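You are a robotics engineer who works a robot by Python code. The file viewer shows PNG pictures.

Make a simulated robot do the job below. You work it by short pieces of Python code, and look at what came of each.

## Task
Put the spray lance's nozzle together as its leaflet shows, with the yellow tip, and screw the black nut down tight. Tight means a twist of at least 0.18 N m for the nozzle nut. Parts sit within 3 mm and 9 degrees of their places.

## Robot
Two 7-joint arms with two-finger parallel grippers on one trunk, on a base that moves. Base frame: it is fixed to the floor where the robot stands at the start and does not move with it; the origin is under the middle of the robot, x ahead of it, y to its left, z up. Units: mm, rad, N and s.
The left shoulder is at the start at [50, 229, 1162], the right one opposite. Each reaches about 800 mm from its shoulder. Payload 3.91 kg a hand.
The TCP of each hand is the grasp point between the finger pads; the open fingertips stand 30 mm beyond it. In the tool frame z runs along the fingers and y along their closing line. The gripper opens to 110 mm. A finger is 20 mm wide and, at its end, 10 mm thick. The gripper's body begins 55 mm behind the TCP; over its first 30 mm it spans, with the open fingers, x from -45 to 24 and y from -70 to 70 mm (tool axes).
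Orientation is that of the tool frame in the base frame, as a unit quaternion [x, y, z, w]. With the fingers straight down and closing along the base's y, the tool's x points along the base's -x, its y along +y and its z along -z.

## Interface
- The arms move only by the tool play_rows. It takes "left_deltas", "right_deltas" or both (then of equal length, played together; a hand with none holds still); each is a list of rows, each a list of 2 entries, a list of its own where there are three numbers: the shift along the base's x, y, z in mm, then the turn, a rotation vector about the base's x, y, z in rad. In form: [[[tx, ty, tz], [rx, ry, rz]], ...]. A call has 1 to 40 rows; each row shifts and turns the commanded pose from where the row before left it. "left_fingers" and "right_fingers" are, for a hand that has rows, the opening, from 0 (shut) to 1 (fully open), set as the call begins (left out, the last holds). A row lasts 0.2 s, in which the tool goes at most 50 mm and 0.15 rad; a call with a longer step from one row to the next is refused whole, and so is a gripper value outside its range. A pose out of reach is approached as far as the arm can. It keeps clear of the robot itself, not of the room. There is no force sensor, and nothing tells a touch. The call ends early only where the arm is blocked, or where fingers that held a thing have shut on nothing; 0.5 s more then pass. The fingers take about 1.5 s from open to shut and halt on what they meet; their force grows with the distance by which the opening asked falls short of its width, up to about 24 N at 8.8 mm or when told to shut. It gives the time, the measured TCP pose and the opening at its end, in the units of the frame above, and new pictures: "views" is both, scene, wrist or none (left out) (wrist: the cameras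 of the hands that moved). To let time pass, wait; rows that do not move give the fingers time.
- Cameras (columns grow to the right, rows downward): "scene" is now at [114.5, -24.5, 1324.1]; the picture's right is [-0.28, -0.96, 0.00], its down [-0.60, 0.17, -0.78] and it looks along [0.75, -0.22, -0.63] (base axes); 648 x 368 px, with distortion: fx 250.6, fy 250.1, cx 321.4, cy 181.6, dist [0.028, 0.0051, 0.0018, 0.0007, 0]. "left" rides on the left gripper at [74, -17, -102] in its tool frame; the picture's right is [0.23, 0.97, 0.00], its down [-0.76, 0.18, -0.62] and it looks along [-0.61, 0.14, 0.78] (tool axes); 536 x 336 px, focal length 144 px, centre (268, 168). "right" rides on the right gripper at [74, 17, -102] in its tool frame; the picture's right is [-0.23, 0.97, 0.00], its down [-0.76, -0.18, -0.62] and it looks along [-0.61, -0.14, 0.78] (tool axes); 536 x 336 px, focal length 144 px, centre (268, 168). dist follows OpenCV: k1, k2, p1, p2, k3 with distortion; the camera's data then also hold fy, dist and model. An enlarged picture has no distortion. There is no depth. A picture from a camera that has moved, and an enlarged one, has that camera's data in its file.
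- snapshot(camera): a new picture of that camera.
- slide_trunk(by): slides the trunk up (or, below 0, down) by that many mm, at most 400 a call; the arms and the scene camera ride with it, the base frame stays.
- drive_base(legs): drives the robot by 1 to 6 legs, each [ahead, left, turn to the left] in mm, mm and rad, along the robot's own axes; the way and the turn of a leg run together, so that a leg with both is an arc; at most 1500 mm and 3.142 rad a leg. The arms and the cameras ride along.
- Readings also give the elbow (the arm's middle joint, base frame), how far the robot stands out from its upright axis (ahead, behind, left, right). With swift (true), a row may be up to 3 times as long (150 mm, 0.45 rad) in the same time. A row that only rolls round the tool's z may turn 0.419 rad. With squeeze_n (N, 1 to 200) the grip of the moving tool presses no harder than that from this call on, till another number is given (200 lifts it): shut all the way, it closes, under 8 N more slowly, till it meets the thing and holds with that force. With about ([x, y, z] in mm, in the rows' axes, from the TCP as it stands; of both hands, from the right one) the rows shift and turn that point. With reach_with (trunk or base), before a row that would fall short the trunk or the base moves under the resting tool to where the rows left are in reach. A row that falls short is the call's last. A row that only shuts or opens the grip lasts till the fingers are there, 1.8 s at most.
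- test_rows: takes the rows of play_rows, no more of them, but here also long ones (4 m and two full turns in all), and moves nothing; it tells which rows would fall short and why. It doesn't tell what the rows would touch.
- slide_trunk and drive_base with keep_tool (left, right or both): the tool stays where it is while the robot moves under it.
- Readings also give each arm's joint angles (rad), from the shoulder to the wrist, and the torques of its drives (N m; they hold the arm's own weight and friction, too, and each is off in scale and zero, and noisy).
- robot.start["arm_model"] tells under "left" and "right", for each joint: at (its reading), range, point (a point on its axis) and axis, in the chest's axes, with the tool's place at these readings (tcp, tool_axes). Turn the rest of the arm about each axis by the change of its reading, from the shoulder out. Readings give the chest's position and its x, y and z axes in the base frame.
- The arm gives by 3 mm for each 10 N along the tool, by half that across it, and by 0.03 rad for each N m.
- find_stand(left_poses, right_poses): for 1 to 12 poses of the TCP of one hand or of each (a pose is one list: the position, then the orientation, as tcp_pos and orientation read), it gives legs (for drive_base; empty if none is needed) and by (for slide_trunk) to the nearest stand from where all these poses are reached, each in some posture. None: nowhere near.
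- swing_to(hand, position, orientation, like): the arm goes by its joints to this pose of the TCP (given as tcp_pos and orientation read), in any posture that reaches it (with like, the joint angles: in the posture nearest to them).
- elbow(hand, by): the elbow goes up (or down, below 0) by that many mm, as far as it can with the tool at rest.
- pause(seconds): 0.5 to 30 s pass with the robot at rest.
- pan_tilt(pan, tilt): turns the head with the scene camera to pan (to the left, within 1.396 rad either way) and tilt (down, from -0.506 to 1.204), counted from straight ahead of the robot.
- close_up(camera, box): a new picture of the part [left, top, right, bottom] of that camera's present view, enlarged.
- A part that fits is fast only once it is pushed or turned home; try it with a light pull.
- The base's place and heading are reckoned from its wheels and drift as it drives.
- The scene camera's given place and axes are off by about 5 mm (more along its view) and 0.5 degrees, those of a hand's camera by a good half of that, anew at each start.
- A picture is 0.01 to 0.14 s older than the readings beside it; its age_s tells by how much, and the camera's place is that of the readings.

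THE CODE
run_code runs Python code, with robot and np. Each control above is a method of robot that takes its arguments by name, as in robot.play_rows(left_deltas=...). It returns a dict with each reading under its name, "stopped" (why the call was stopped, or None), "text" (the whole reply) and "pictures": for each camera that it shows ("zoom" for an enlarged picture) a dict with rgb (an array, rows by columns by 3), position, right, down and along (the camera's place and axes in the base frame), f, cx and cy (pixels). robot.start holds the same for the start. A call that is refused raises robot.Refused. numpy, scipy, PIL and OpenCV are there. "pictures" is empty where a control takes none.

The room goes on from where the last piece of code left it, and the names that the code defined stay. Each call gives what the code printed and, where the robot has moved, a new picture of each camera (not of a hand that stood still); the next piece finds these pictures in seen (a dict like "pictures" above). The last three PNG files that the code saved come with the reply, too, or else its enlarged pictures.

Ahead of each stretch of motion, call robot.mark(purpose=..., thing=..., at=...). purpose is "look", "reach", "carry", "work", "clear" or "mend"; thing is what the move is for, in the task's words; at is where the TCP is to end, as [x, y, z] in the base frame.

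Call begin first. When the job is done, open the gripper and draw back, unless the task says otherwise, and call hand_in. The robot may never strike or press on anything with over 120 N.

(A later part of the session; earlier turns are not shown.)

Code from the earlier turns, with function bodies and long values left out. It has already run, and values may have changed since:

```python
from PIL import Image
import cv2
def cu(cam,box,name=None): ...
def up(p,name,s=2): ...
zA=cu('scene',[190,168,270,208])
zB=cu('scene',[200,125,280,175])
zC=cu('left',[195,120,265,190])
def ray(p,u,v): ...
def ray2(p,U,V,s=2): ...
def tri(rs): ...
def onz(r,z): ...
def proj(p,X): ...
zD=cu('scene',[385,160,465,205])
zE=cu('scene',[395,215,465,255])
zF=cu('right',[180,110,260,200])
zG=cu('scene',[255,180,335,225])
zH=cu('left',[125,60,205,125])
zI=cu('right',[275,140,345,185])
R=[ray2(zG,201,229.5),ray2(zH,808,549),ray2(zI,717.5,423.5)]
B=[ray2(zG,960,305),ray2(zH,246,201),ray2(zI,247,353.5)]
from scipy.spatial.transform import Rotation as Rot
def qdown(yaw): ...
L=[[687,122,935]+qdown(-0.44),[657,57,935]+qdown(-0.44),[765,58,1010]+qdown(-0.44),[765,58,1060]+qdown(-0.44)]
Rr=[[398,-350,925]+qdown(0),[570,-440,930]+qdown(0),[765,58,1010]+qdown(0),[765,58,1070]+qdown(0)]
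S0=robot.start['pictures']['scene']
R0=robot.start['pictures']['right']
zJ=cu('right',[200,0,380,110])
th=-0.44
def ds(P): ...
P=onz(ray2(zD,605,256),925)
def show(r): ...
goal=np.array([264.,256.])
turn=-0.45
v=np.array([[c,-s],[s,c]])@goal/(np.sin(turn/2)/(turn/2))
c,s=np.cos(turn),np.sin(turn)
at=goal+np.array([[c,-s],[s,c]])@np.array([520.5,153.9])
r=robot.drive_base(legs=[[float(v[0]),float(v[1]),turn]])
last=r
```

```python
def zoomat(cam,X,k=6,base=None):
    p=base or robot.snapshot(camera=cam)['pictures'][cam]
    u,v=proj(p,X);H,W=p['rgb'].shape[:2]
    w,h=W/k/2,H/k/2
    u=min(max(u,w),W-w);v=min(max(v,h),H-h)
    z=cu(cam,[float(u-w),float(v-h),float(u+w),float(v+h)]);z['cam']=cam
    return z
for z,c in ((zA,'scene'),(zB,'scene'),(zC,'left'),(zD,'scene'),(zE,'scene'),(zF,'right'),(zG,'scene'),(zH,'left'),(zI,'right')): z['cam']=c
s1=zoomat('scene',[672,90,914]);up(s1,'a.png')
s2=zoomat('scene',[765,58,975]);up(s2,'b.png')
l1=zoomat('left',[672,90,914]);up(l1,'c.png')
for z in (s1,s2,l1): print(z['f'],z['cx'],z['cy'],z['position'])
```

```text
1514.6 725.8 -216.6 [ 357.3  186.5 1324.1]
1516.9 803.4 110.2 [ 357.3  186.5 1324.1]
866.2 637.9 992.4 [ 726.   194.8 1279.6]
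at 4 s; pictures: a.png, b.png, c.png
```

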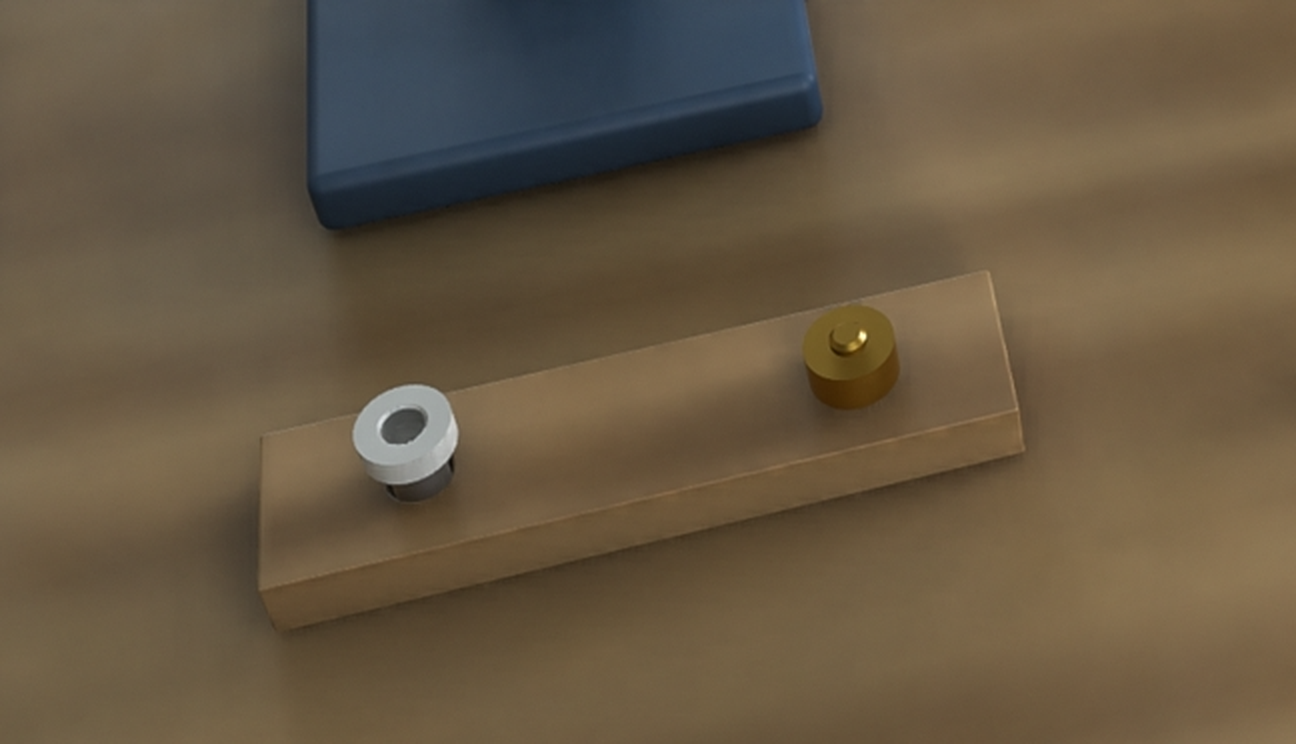

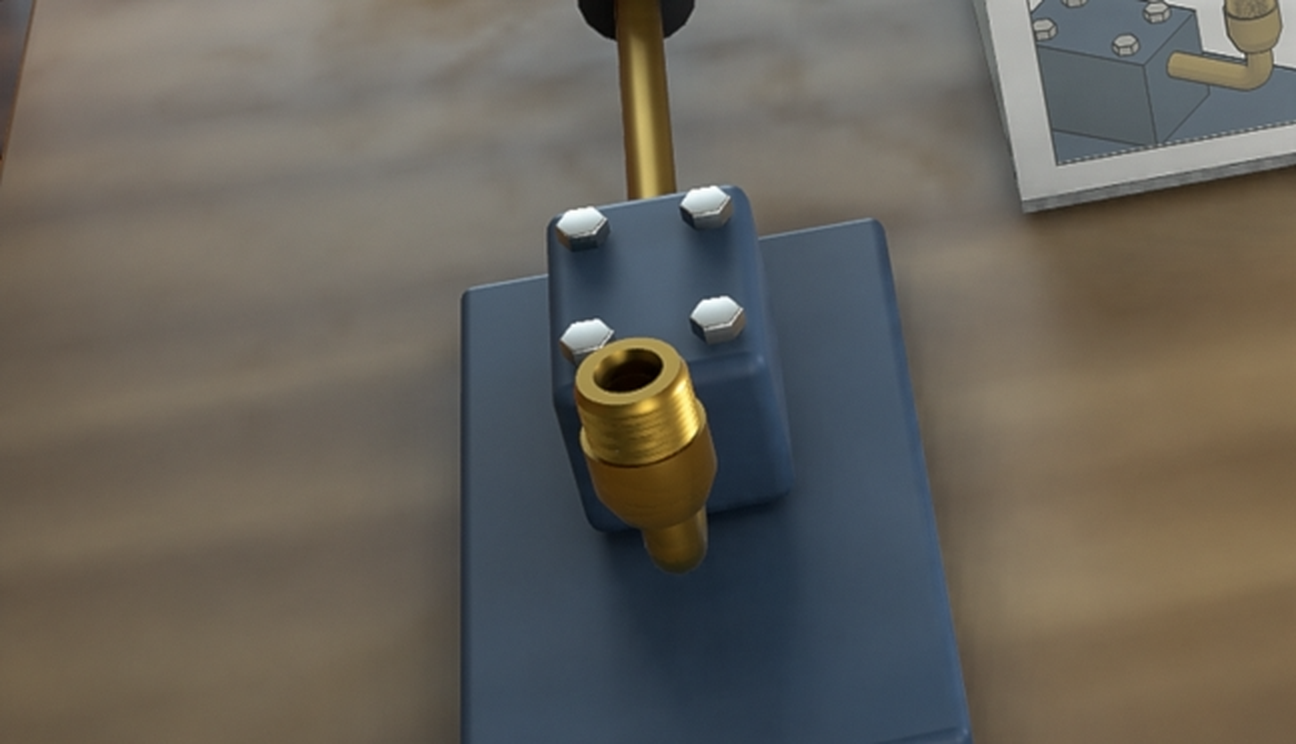

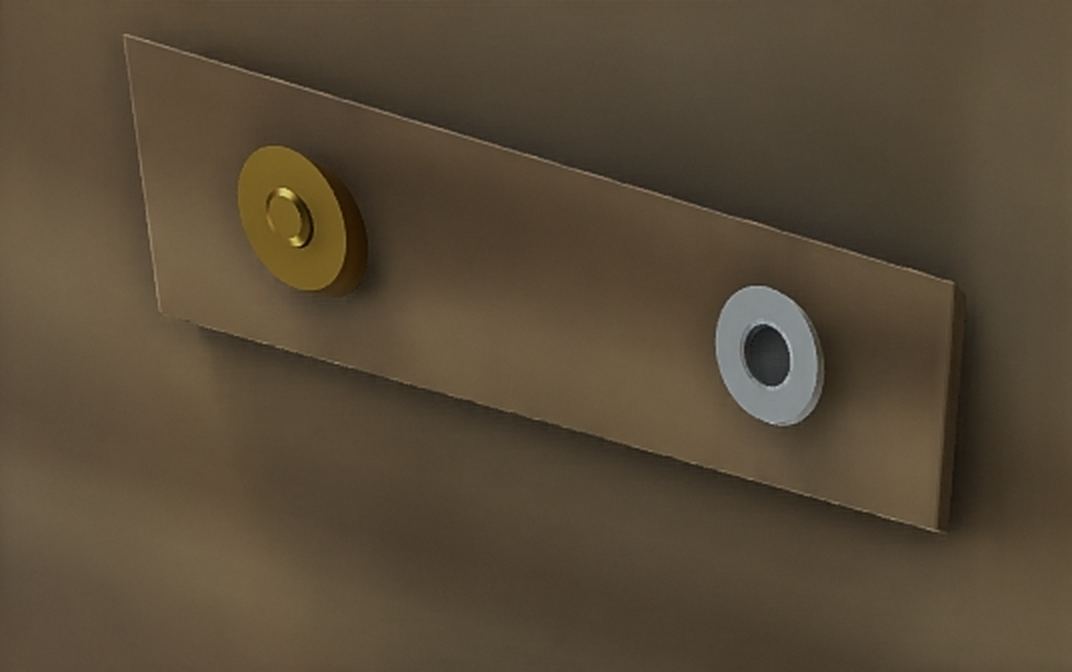

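```python
l2=zoomat('left',[775,55,970]);up(l2,'a.png')
z=cu('scene',[345,60,410,120]);up(z,'b.png')
z=cu('left',[0,160,90,235]);up(z,'c.png')
```

```text
at 4 s; pictures: a.png, b.png, c.png
```

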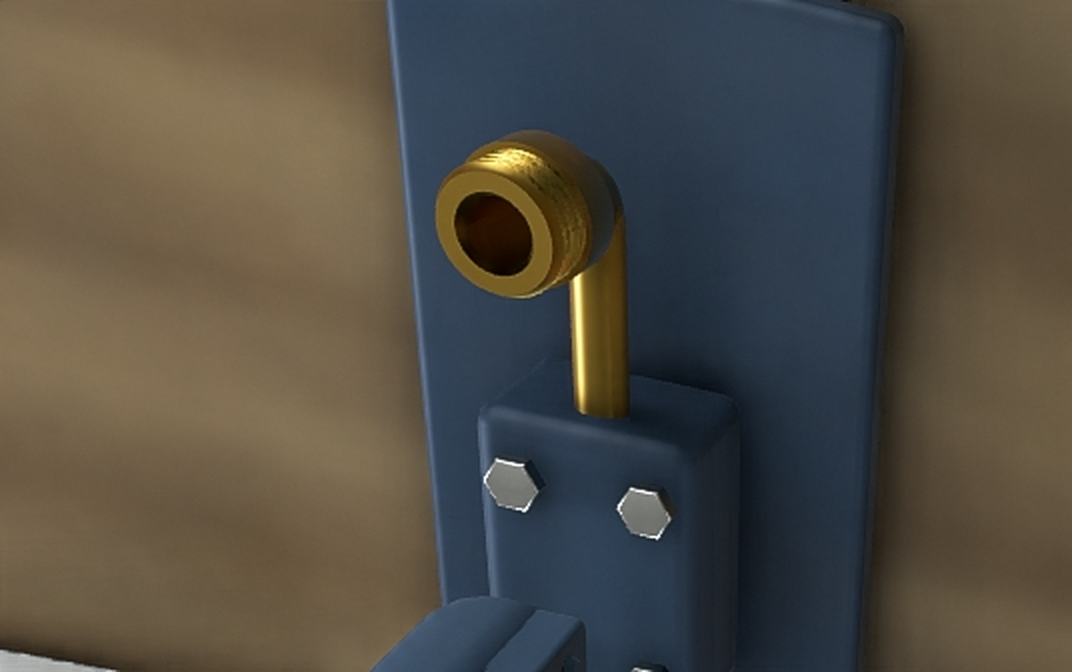

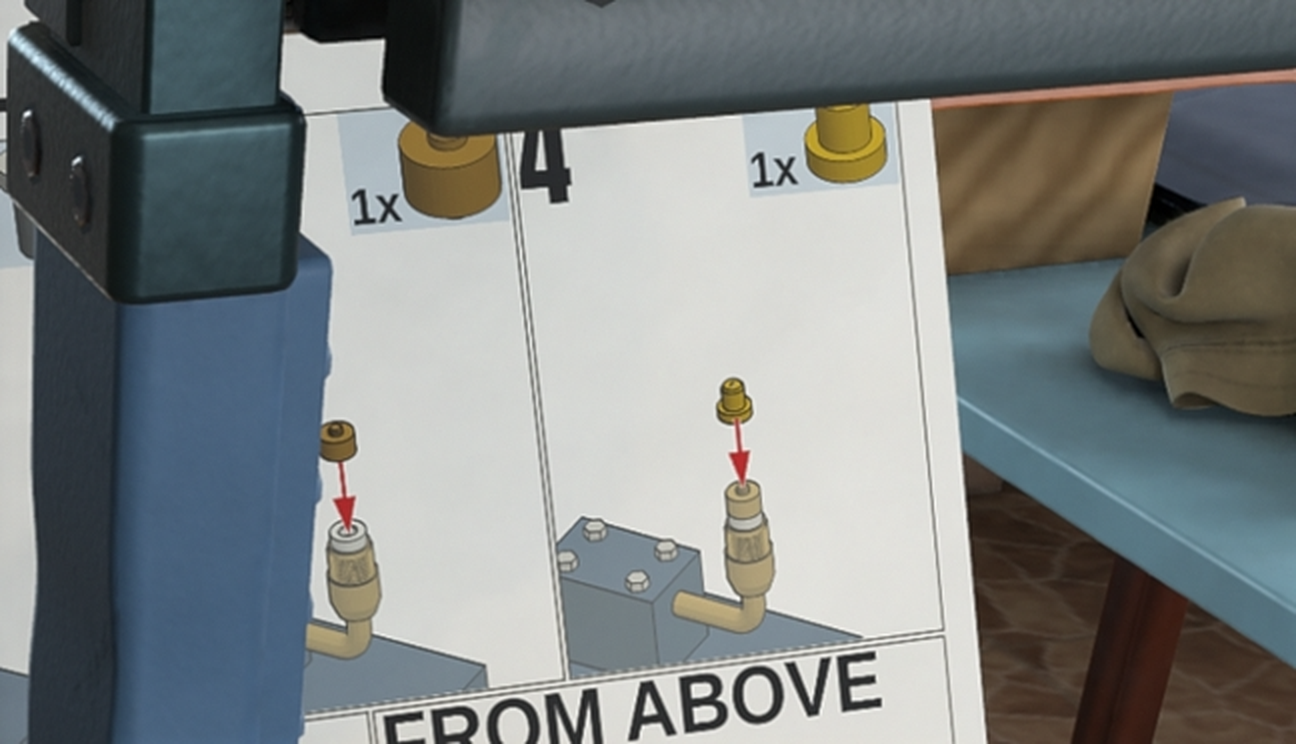

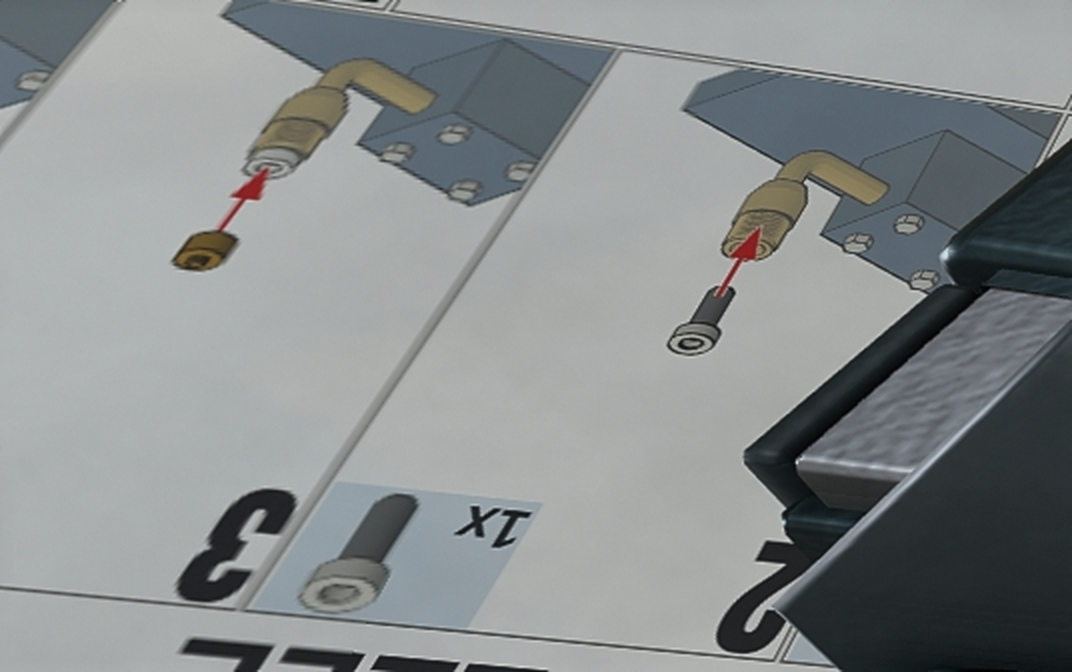

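```python
from scipy.ndimage import map_coordinates, gaussian_filter1d
from scipy.optimize import least_squares
def samp(p,X):
    uv=proj(p,X);im=p['rgb'].astype(float)
    return np.stack([map_coordinates(im[...,c],[uv[...,1],uv[...,0]],order=3,mode='nearest') for c in range(3)],-1)
def fitcirc(p,X0,r0,win=0.8,a0=0,a1=360,fixr=False,it=3,verbose=True):
    X=np.array(X0,float);r=r0
    an=np.radians(np.arange(a0,a1,4.));D=np.stack([np.cos(an),np.sin(an),0*an],-1)
    for k in range(it):
        t=np.arange(-win,win+1e-6,0.02)
        P=X+D[:,None,:]*(r+t)[None,:,None]
        I=samp(p,P);g=np.linalg.norm(gaussian_filter1d(I,3,axis=1,order=1,mode='nearest'),axis=-1)
        E=P[np.arange(len(an)),g.argmax(1)][:,:2]
        f=lambda q:np.linalg.norm(E-q[:2],axis=1)-(r0 if fixr else q[2])
        s=least_squares(f,[X[0],X[1],r],loss='cauchy',f_scale=0.08)
        X[:2]=s.x[:2];r=r0 if fixr else s.x[2];win=max(win*0.7,0.4)
    if verbose: print(' circ',X.round(2),'r %.2f'%r,'mad %.3f'%np.median(abs(s.fun)),'px2',((proj(p,X)+.5)*2-.5).round(1))
    return X,r
def overlay(p,circs,name,s=2,pts=(),crop=None):
    im=np.array(Image.fromarray(p['rgb']).resize((p['rgb'].shape[1]*s,p['rgb'].shape[0]*s),Image.LANCZOS))
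    for X,r in circs:
        an=np.radians(np.arange(0,360,6.));P=np.array(X)+r*np.stack([np.cos(an),np.sin(an),0*an],-1)
        for u,v in (proj(p,P)+.5)*s-.5: cv2.circle(im,(int(round(u*16)),int(round(v*16))),14,(255,0,255),-1,cv2.LINE_AA,4)
    for X in pts:
        u,v=(proj(p,X)+.5)*s-.5;cv2.drawMarker(im,(int(round(u)),int(round(v))),(0,255,0),cv2.MARKER_CROSS,9,1)
    if name: Image.fromarray(im).save(name)
    return im
F=tri([ray2(s1,403,425),ray2(l1,768,354)]);C=tri([ray2(s1,846,334),ray2(l1,284,216)]);N=tri([ray2(s2,629,370),ray2(l2,496,234)])
print(F,C,N)
for p,(u,v) in ((s1,(403,425)),(l1,(768,354)),(zA,(263,267)),(zC,(680,308))): fitcirc(p,onz(ray2(p,u,v),916),8.4)
for p,(u,v) in ((s1,(849,342)),(l1,(292,218)),(zA,(687,333)),(zC,(473,173))): fitcirc(p,onz(ray2(p,u,v),911),8.3)
for p,(u,v) in ((s2,(629,370)),(l2,(496,234)),(zB,(449,268)),(zC,(405,594))): fitcirc(p,onz(ray2(p,u,v),978),6)
r1=zoomat('right',[660,80,914]);up(r1,'a.png')
r2=zoomat('right',[580,-80,910]);up(r2,'b.png')
s3=zoomat('scene',[580,-80,910]);up(s3,'c.png')
```

```text
(array([681.8, 125.8, 922.3]), [0.04, 0.04]) (array([653.8,  62.2, 920. ]), [0.8, 0.8]) (array([757.9,  62.3, 983.3]), [0.49, 0.49])
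 circ [687.26 124.92 916.  ] r 7.57 mad 0.023 px2 [401.8 423.9]
 circ [681.35 124.62 916.  ] r 8.09 mad 0.126 px2 [769.4 356.6]
 circ [686.87 121.67 916.  ] r 7.55 mad 0.050 px2 [261.5 267.1]
 circ [685.87 122.02 916.  ] r 8.71 mad 0.166 px2 [679.8 306.3]
 circ [658.52  60.91 911.  ] r 7.53 mad 0.030 px2 [848.  341.8]
 circ [652.44  59.02 911.  ] r 7.67 mad 0.020 px2 [291.8 218.9]
 circ [657.83  57.95 911.  ] r 7.49 mad 0.067 px2 [685.4 332.6]
 circ [657.76  56.76 911.  ] r 7.69 mad 0.055 px2 [472.4 174.2]
 circ [763.92  61.12 978.  ] r 5.80 mad 0.021 px2 [627.7 370.1]
 circ [758.4   59.03 978.  ] r 5.96 mad 0.023 px2 [493.6 234.1]
 circ [763.7   58.08 978.  ] r 5.80 mad 0.094 px2 [448.  268.5]
 circ [766.53  56.7  978.  ] r 5.92 mad 0.065 px2 [404.1 595.3]
at 4 s; pictures: a.png, b.png, c.png
```

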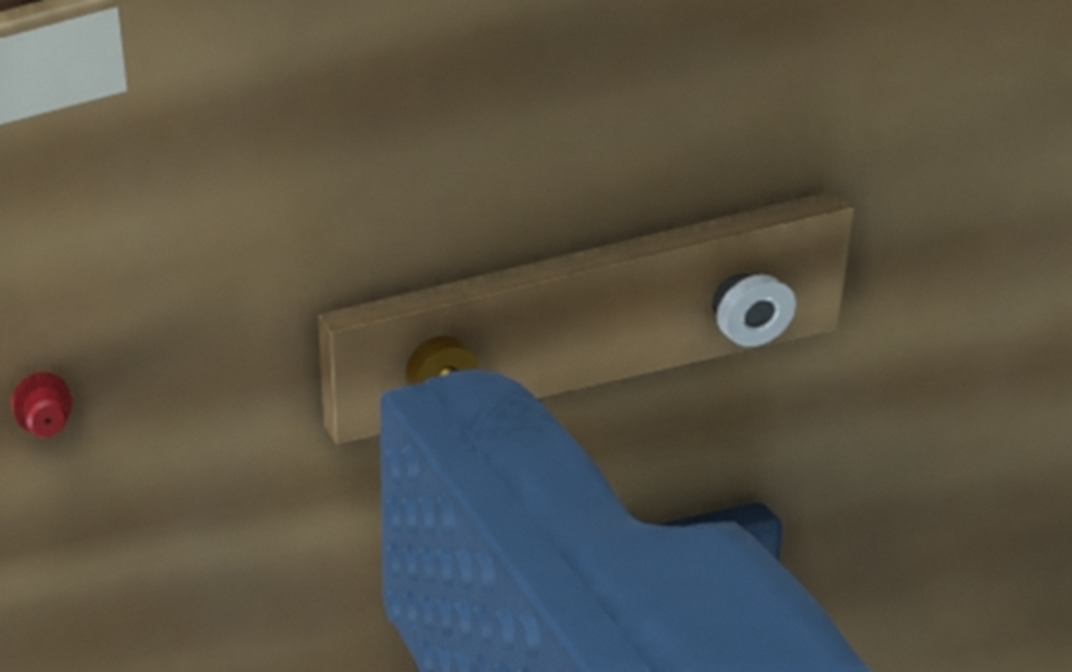

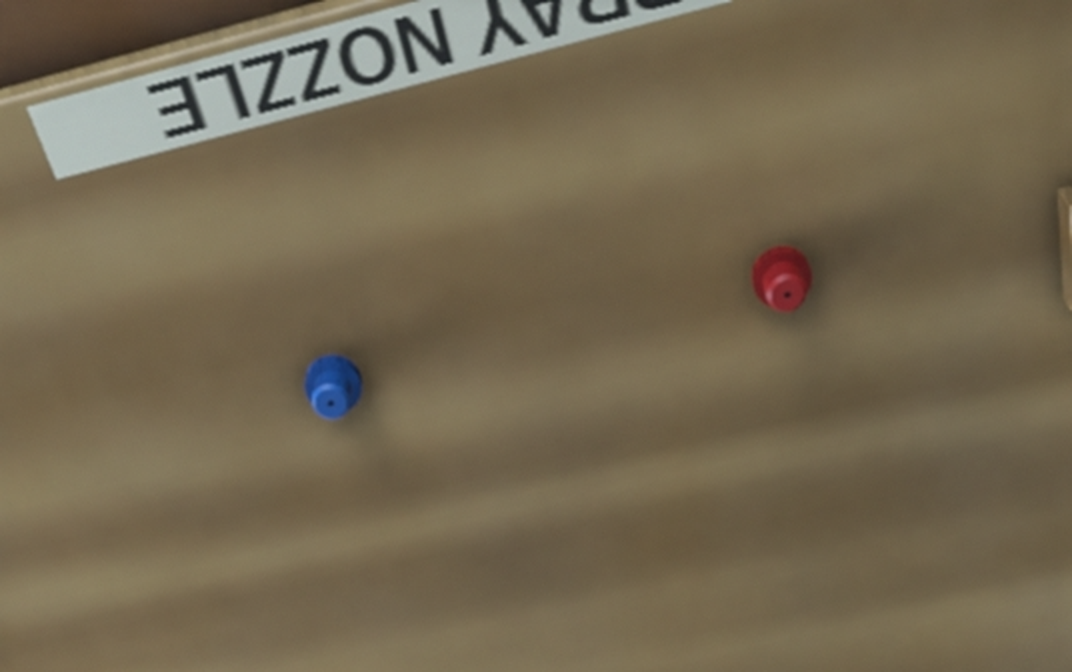

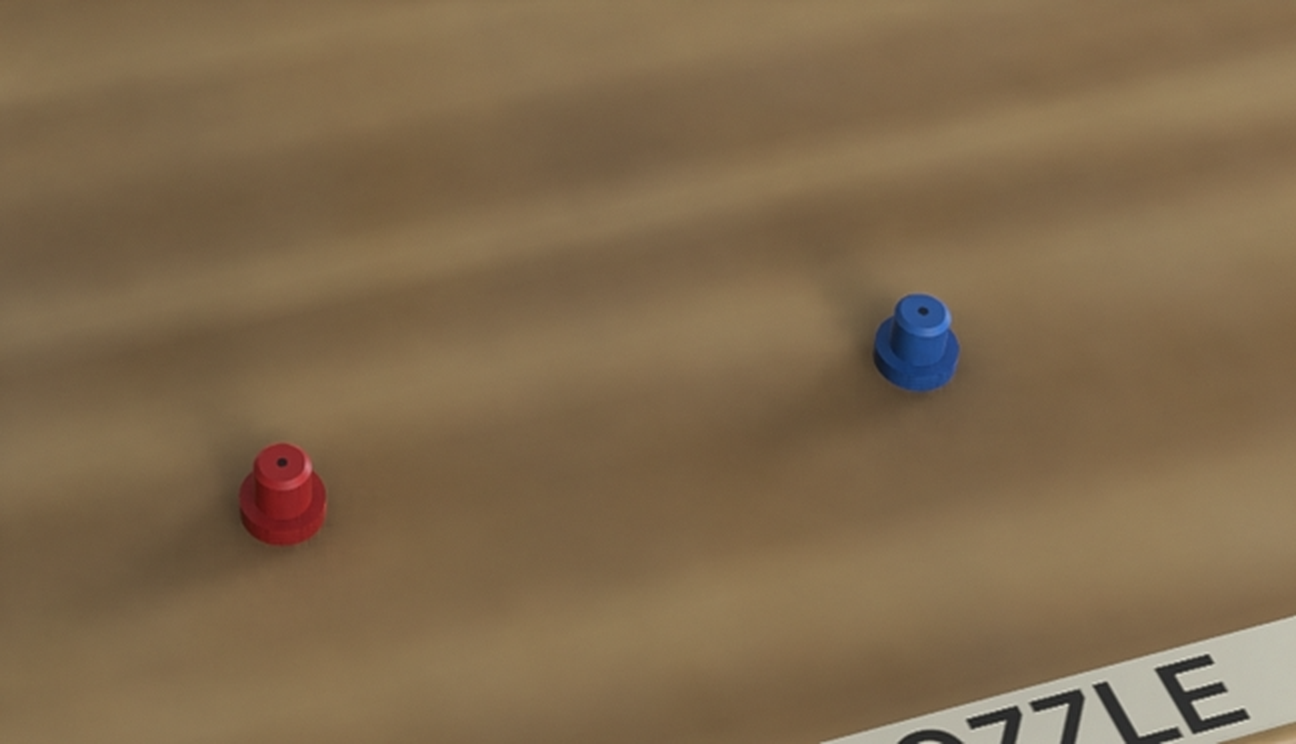

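```python
r3=zoomat('right',[383,-334,910]);up(r3,'a.png')
s4=zoomat('scene',[383,-334,910]);up(s4,'b.png')
s5=zoomat('scene',[546,-422,915]);up(s5,'c.png')
```

```text
at 4 s; pictures: a.png, b.png, c.png
```

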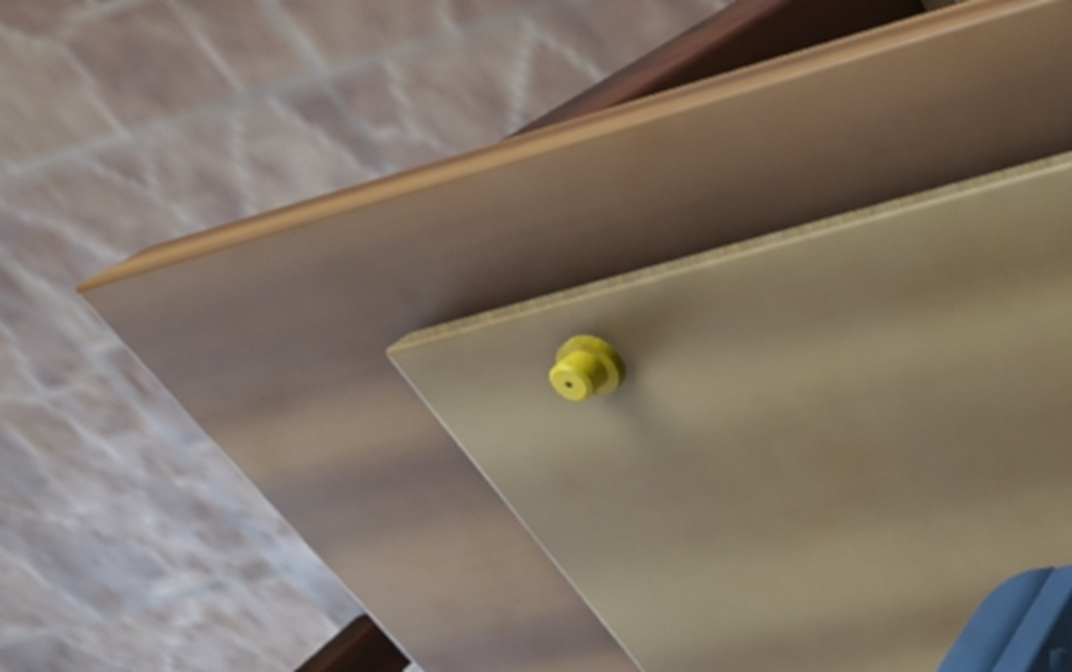

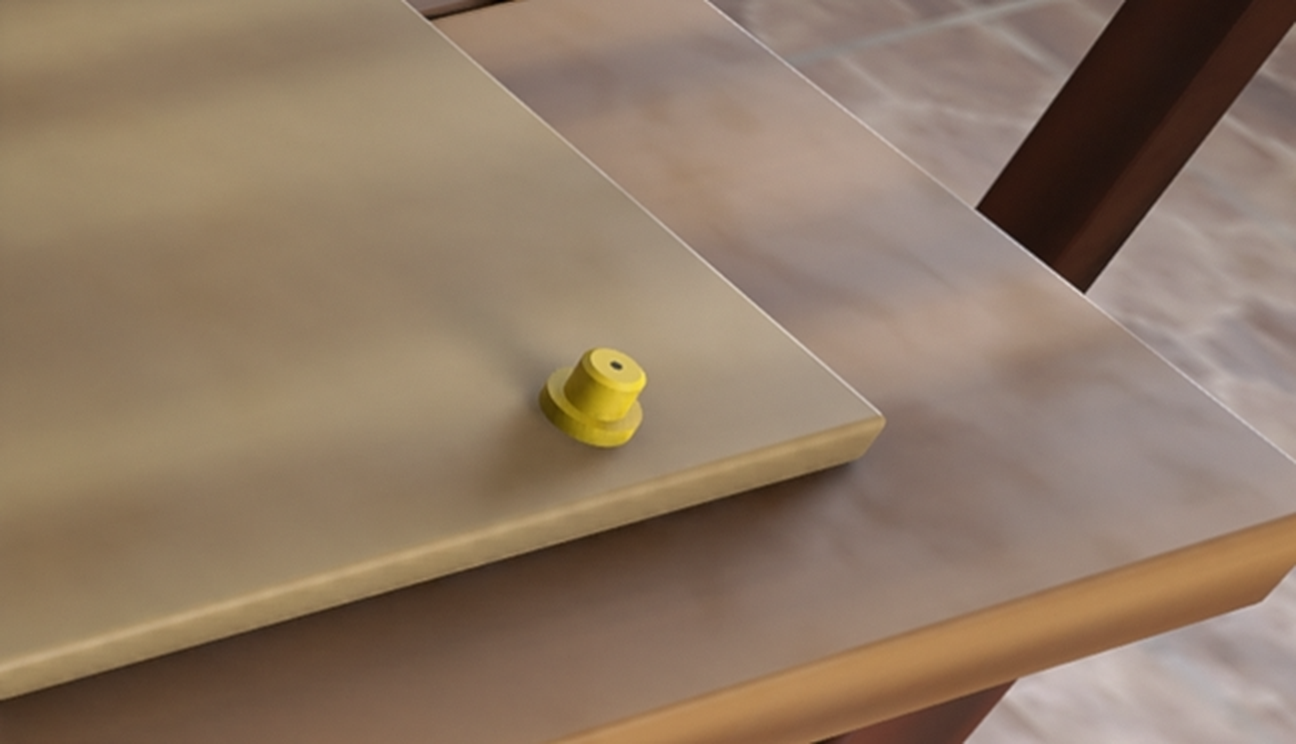

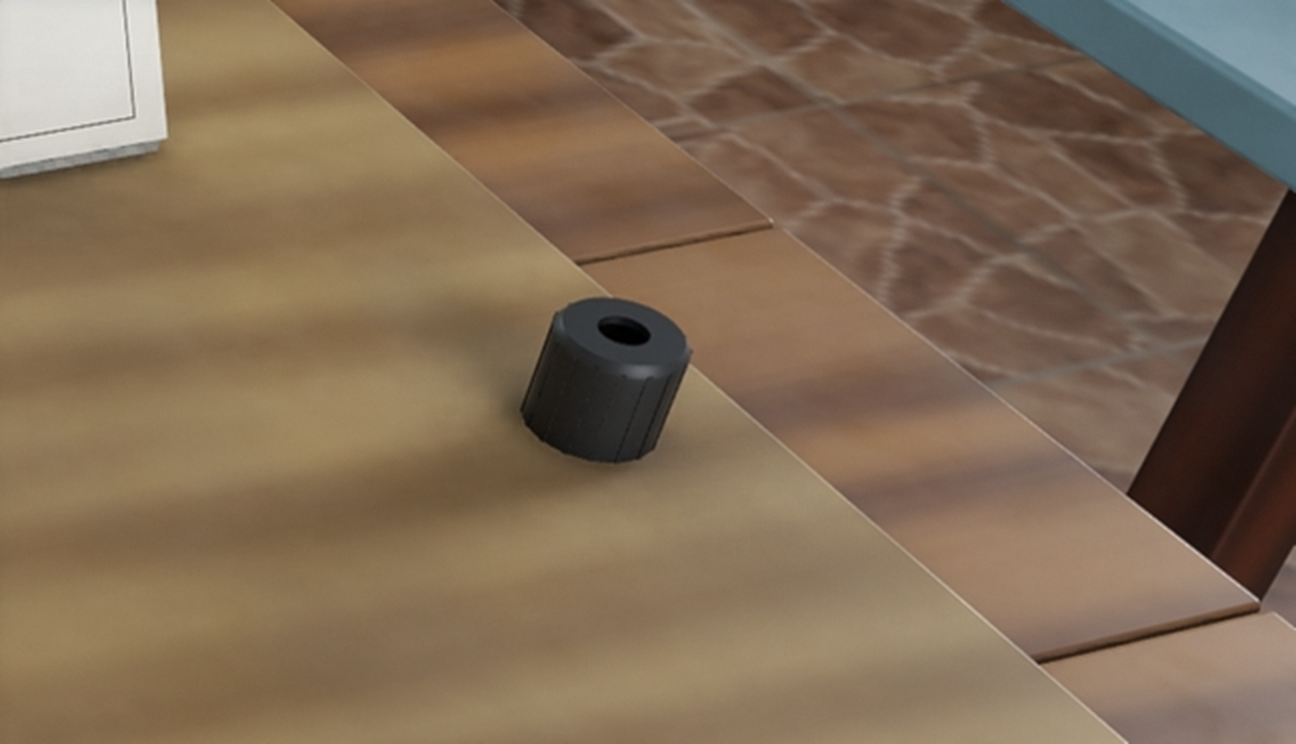

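```python
OBS=[]
def add(p,name,U,V,stand=1,sig=1.0): OBS.append((p,name,(U+.5)/2-.5,(V+.5)/2-.5,stand,sig/2))
for p,n,u,v in [(zA,'F',261.5,267.1),(zC,'F',679.8,308),(zA,'C',685.4,332.6),(zC,'C',472.4,174.2),(zB,'N',448,268.5),(zC,'N',404.1,595.3),
 (zA,'k1',809,447),(zC,'k1',424,72),(zA,'k2',880,328),(zC,'k2',379,150),(zA,'k3',97,376),(zC,'k3',778,294),(zC,'k4',727,357),(zB,'b1',658,285),(zC,'b1',331,601),(zB,'b2',544,276),(zC,'b2',399,633),
 (zG,'red',201,229.5),(zH,'red',808,549),(zI,'red',717.5,423.5),(zG,'blue',960,305),(zH,'blue',246,201),(zI,'blue',247,353.5),(zE,'Y',624,348),(zF,'Y',507,170),(zD,'nut',605,256)]:
    add(p,n,u,v,0,2.5 if n[0] in 'kb' and n!='blue' else 1.)
for p,n,u,v in [(s1,'F',401.8,423.9),(l1,'F',767,354.5),(r1,'F',759,313),(s1,'C',848,341.8),(l1,'C',291.8,218.9),(s2,'N',627.7,370.1),(l2,'N',493.6,234.1),
 (s1,'k1',1018,408),(l1,'k1',124,35),(r1,'k1',326,331),(s1,'k2',990,271),(l1,'k2',160,313),(r1,'k2',336,442),(s1,'k3',260,590),(l1,'k3',953,283),(r1,'k3',852,209),(s1,'k4',262,437),(l1,'k4',939,531),
 (s2,'b1',717,313),(l2,'b1',511,484),(l2,'b2',644,513),
 (s3,'red',282,462.5),(r2,'red',787,294.5),(s3,'blue',923,311.5),(r2,'blue',331,403),(s4,'Y',616,366),(r3,'Y',568.5,384),(s5,'nut',624,330.5)]:
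    add(p,n,u,v,1,2.5 if n[0] in 'kb' and n!='blue' else 1.)
CAMS=['scene','left','right']
def vkey(p): return (p['cam'],)+tuple(np.round(p['position'],1))
def corr(p,m,e=None,b=None):
    A=np.stack([p['right'],p['down'],p['along']],1);U_,_,V_=np.linalg.svd(A);A=U_@V_
    o=p['position']+A@m[:3];A=A@Rot.from_rotvec(m[3:]/1000).as_matrix()
    if e is not None: o=o+e[:3];A=Rot.from_rotvec(e[3:]/1000).as_matrix()@A
    if b is not None:
        Rz=Rot.from_euler('z',b[2]/1000).as_matrix();o=Rz@o+[b[0],b[1],0];A=Rz@A
    q=dict(p);q.update(position=o,right=A[:,0],down=A[:,1],along=A[:,2]);return q
EXTRA=[]
def BA(verbose=True):
    global MNT,VE,PT
    names=sorted({o[1] for o in OBS});views=sorted({vkey(o[0]) for o in OBS})
    P0=[]
    for n in names:
        rs=[ray(o[0],o[2],o[3]) for o in OBS if o[1]==n]
        P0.append(tri(rs)[0] if len(rs)>1 else onz(rs[0],950))
    x0=np.r_[np.zeros(21+6*len(views)),np.ravel(P0)]
    def un(x): return dict(zip(CAMS,x[:18].reshape(3,6))),x[18:21],dict(zip(views,x[21:21+6*len(views)].reshape(-1,6))),dict(zip(names,x[21+6*len(views):].reshape(-1,3)))
    def f(x):
        M,b,E,P=un(x);res=[];cache={}
        for p,n,u,v,st,sg in OBS:
            if id(p) not in cache: cache[id(p)]=corr(p,M[p['cam']],E[vkey(p)],b if st==0 else None)
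            res+=list((proj(cache[id(p)],P[n])-[u,v])/sg)
        res+=list(M['scene']/[4,4,6,7,7,7])+list(M['left']/[2,2,3,4,4,4])+list(M['right']/[2,2,3,4,4,4])+list(b/[10,10,20])
        for k in views: res+=list(E[k]/([.5,.5,.5,1,1,1] if k[0]!='scene' else [.4,.4,.3,.5,.5,.7]))
        res+=[(P['red'][2]-P['blue'][2])/.1,(P['red'][2]-P['Y'][2])/.1,(P['k1'][2]-P['k3'][2])/.3,(P['k2'][2]-P['k4'][2])/.3,(P['k1'][2]-P['k2'][2])/.3]
        for g in EXTRA: res+=list(g(M,E,P))
        return np.array(res)
    s=least_squares(f,x0,loss='soft_l1',f_scale=2)
    MNT,b,VE,PT=un(s.x);sd=un(np.sqrt(np.diag(np.linalg.pinv(s.jac.T@s.jac))))
    if verbose:
        print('cost',round(s.cost,1),'base',b.round(1))
        for k in CAMS: print(k,MNT[k].round(1),sd[0][k].round(1))
        for n in names: print(n,PT[n].round(2),sd[3][n].round(2))
        for i,o in enumerate(OBS):
            e=s.fun[2*i:2*i+2]
            if abs(e).max()>2: print(' bad',o[0]['cam'],o[1],o[4],e.round(1))
    return s
s=BA()
for k,v in VE.items(): print(k,v.round(1))
f1=cu('left',[165,105,255,161]);up(f1,'a.png');f2=cu('left',[285,138,375,194]);up(f2,'b.png')
f3=cu('scene',[300,110,408,171]);up(f3,'c.png')
```

```text
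cost 11.6 base [ 2.9 -1.2  5.7]
scene [ 3.3 -2.  -0.8  2.9 -7.9 -5.3] [1.9 2.1 2.6 2.5 2.6 2.1]
left [-0.3 -0.6  3.5  0.8 -0.1 -2. ] [1.8 1.7 2.7 2.5 2.9 2.6]
right [ 0.8  0.1 -3.   1.2  0.7  8.1] [1.8 1.6 2.4 3.  2.3 2.6]
C [655.89  61.59 918.42] [2.2  1.73 4.32]
F [683.62 125.19 923.4 ] [2.32 1.65 4.26]
N [758.69  63.12 986.15] [2.75 1.77 3.8 ]
Y [ 392.78 -335.03  911.03] [2.7  4.47 4.36]
b1 [801.03  31.64 954.06] [3.12 1.95 4.12]
b2 [810.64  53.38 954.14] [3.19 1.89 4.13]
blue [ 561.68 -130.18  911.03] [2.06 2.79 4.36]
k1 [632.66  44.79 910.06] [2.12 1.79 4.39]
k2 [659.52  33.16 910.05] [2.24 1.84 4.39]
k3 [680.04 153.24 910.09] [2.32 1.69 4.38]
k4 [707.06 141.88 909.96] [2.48 1.7  4.39]
nut [ 560.46 -423.66  924.29] [2.51 5.24 4.36]
red [609.39 -21.01 911.03] [2.06 2.07 4.36]
('left', np.float64(447.3), np.float64(137.2), np.float64(1280.8)) [ 0.1 -0.  -0.1  0.1  0.   0. ]
('left', np.float64(726.0), np.float64(194.8), np.float64(1279.6)) [-0.   0.   0.1 -0.2  0.1  0.1]
('right', np.float64(241.8), np.float64(-142.0), np.float64(1318.9)) [ 0.  -0.1 -0.  -0.1 -0.  -0.1]
('right', np.float64(424.2), np.float64(26.5), np.float64(1319.1)) [ 0.   0.2  0.1  0.4 -0.1 -0.1]
('scene', np.float64(114.5), np.float64(-24.5), np.float64(1324.1)) [-0.1  0.1  0.  -0.  -0.1  0.1]
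('scene', np.float64(357.3), np.float64(186.5), np.float64(1324.1)) [ 0.  -0.1 -0.   0.1  0.1 -0. ]
at 4 s; pictures: a.png, b.png, c.png
```

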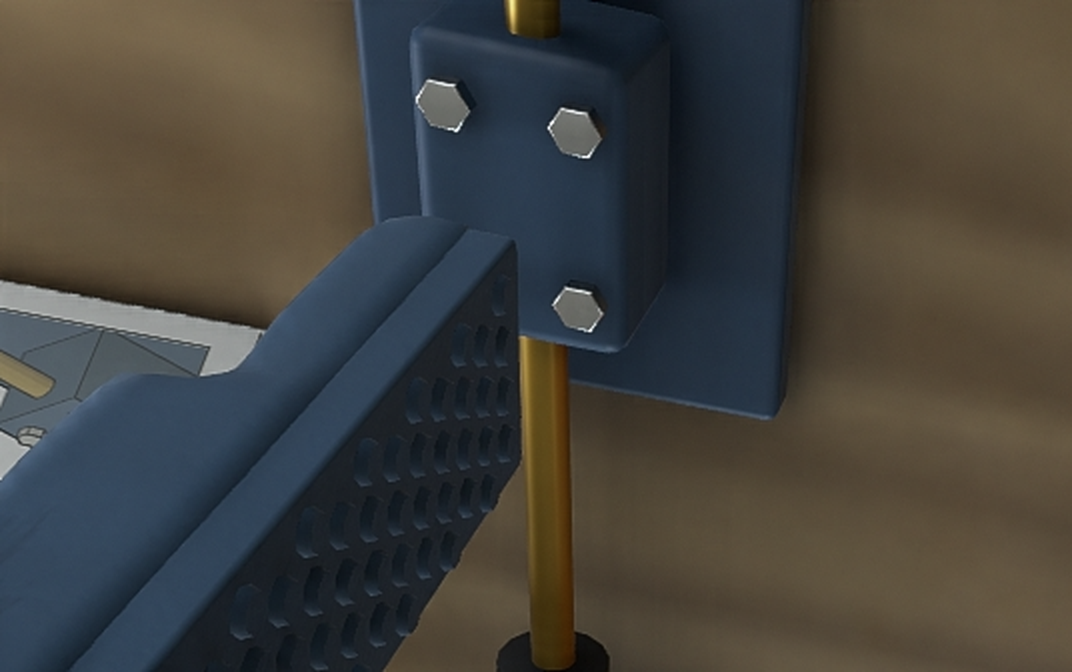

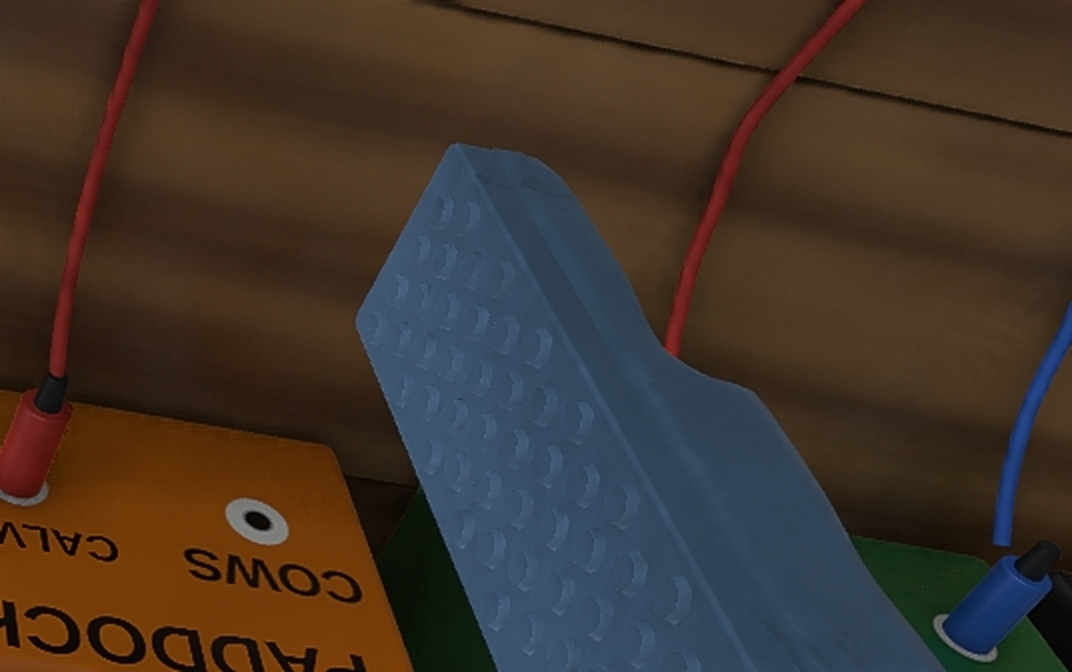

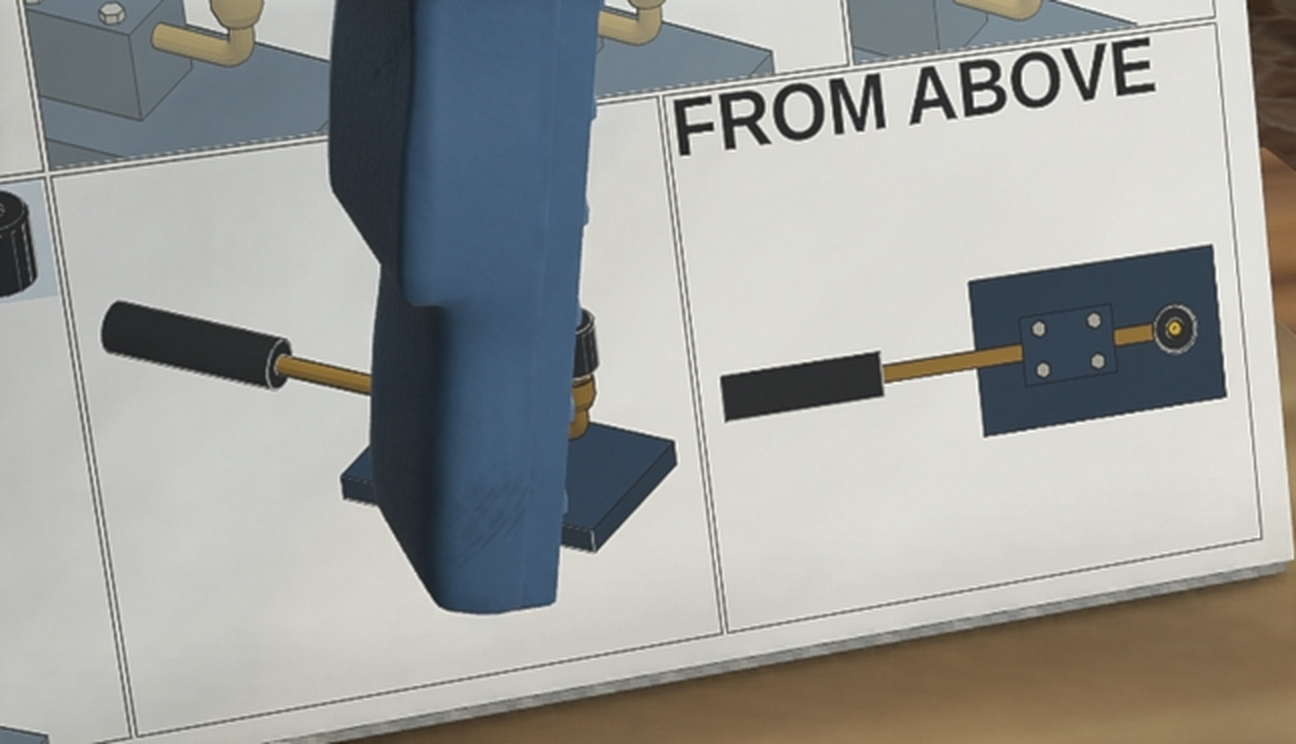

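```python
g1=cu('right',[165,138,255,194]);up(g1,'a.png');g2=cu('right',[281,105,371,161]);up(g2,'b.png')
f4=cu('scene',[60,85,190,160]);up(f4,'c.png')
TOOLCAM={'left':dict(position=np.array([73.6,-17.1,-102.]),right=np.array([.2269,.9739,0]),down=np.array([-.762,.1775,-.6228]),along=np.array([-.6066,.1413,.7824])),
'right':dict(position=np.array([73.6,17.1,-102.]),right=np.array([-.2269,.9739,0]),down=np.array([-.762,-.1775,-.6228]),along=np.array([-.6066,-.1413,.7824]))}
def intool(p,cam,M=None):
    q=dict(p);q.update(TOOLCAM[cam]);return corr(q,(M or MNT)[cam])
Z={c:np.zeros(6) for c in CAMS}
for M in (Z,MNT):
  for p,u,v in ((f1,515,237),(f1,521,461),(f2,456,142),(f2,355,321)):
    print(onz(ray2(intool(p,'left',M),u,v),30).round(2))
```

```text
[  9.36 -60.05  30.  ]
[-11.14 -60.03  30.  ]
[ 8.78 58.19 30.  ]
[-11.85  57.91  30.  ]
[  9.09 -59.04  30.  ]
[-10.93 -58.99  30.  ]
[ 8.78 56.35 30.  ]
[-11.33  56.09  30.  ]
at 4 s; pictures: a.png, b.png, c.png
```

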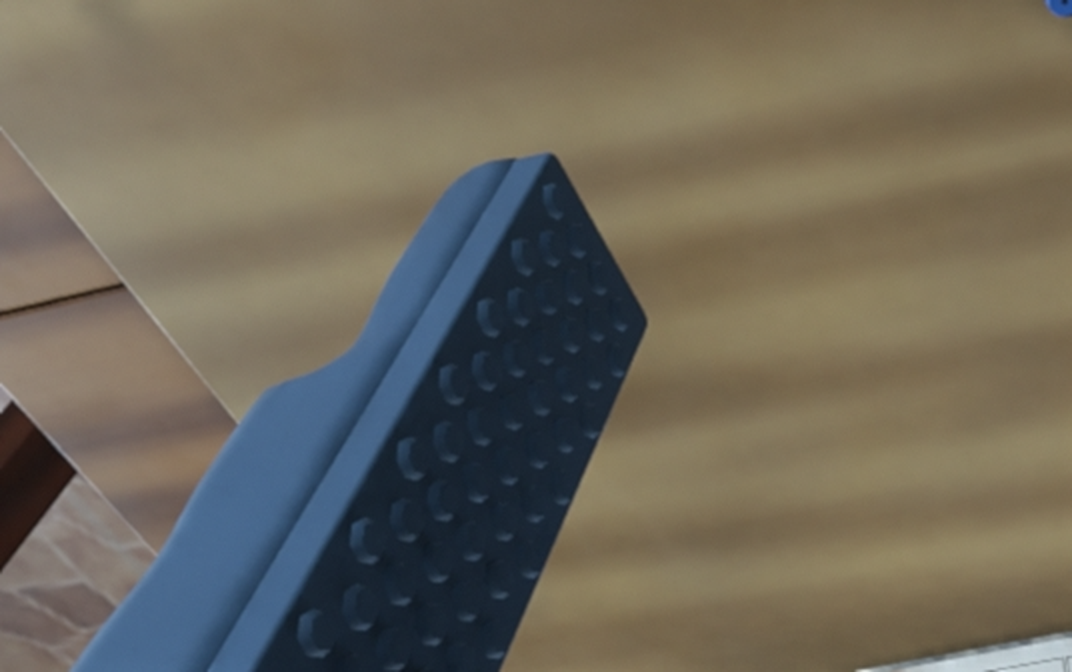

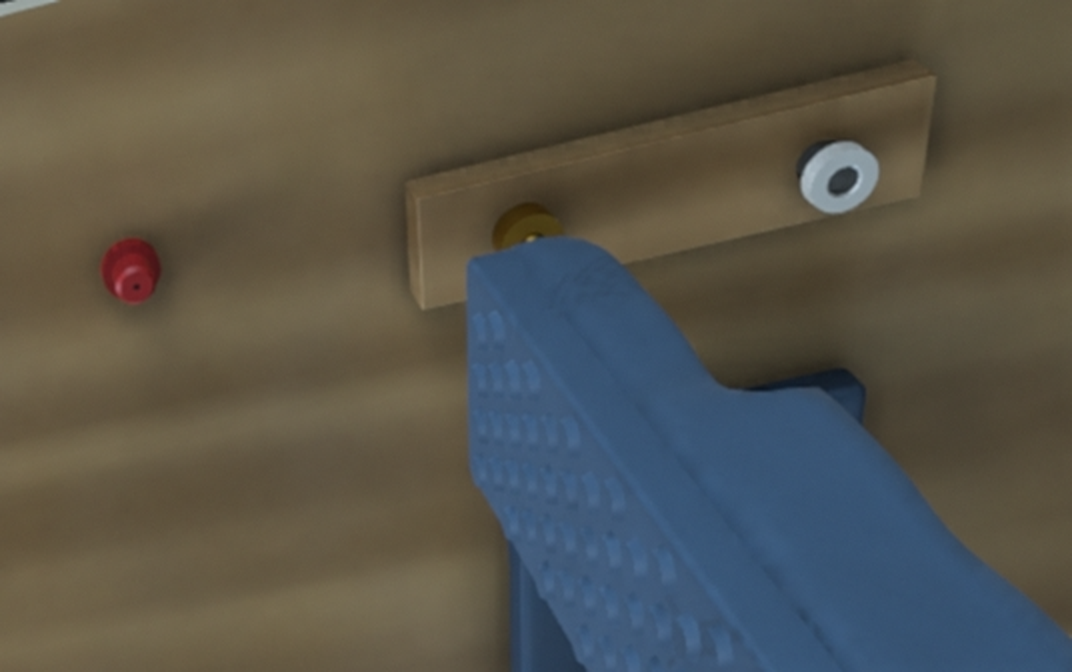

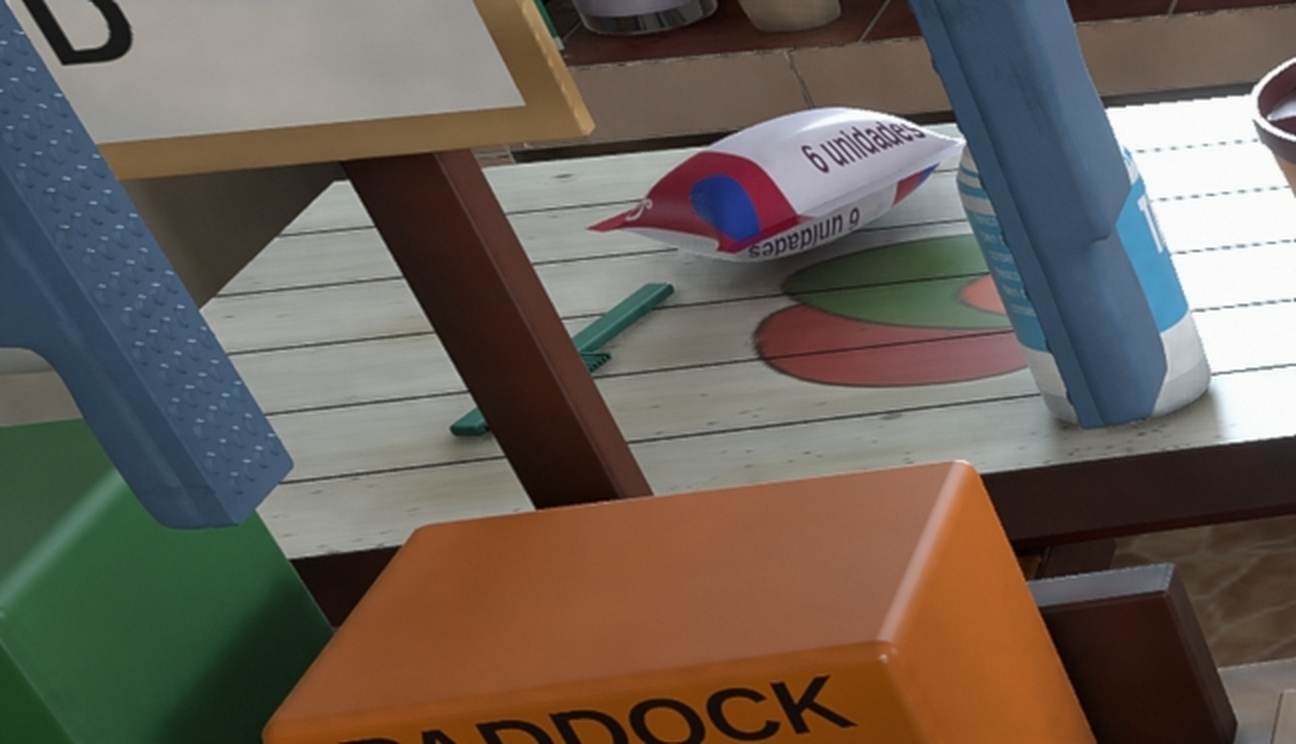

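```python
for M in (Z,MNT):
  for p,u,v in ((g1,552,152),(g1,648,322),(g2,469,258),(g2,471,475)):
    print(onz(ray2(intool(p,'right',M),u,v),30).round(2))
def T(r,h): return np.array(r[h+'_tcp_pos'],float),Rot.from_quat(r[h+'_orientation'])
o,Rm=T(last,'left')
for q in (f4,corr(f4,MNT['scene'])):
  print([((proj(q,o+Rm.apply(X))+.5)*2-.5).round(0) for X in ([10,55.5,30],[-10,55.5,30],[10,-55.5,30])])
  print([Rm.inv().apply(onz(ray2(q,u,v),o[2]-30)-o).round(1) for u,v in ((240,526),(295,469),(1083,429))])
o,Rm=T(last,'right')
for q in (f3,corr(f3,MNT['scene'])):
  print([Rm.inv().apply(onz(ray2(q,u,v),o[2]-30)-o).round(1) for u,v in ((556,603),)])
```

```text
[  8.18 -60.19  30.  ]
[-11.47 -60.06  30.  ]
[ 9.19 53.17 30.  ]
[-10.96  53.21  30.  ]
[  9.23 -59.74  30.  ]
[-10.7  -59.73  30.  ]
[ 9.26 55.46 30.  ]
[-11.28  55.37  30.  ]
[array([201., 540.]), array([260., 476.]), array([1052.,  441.])]
[array([ 6.6, 52. , 30. ]), array([-11.3,  51.5,  30. ]), array([  6.8, -59.3,  30. ])]
[array([225., 554.]), array([283., 490.]), array([1064.,  458.])]
[array([ 1.2, 56.9, 30. ]), array([-17.1,  56.6,  30. ]), array([  0.3, -56.5,  30. ])]
[array([ 9.7, 55.2, 30.1])]
[array([ 5. , 52.2, 30.1])]
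at 4 s; pictures: none, as the robot has not moved
```

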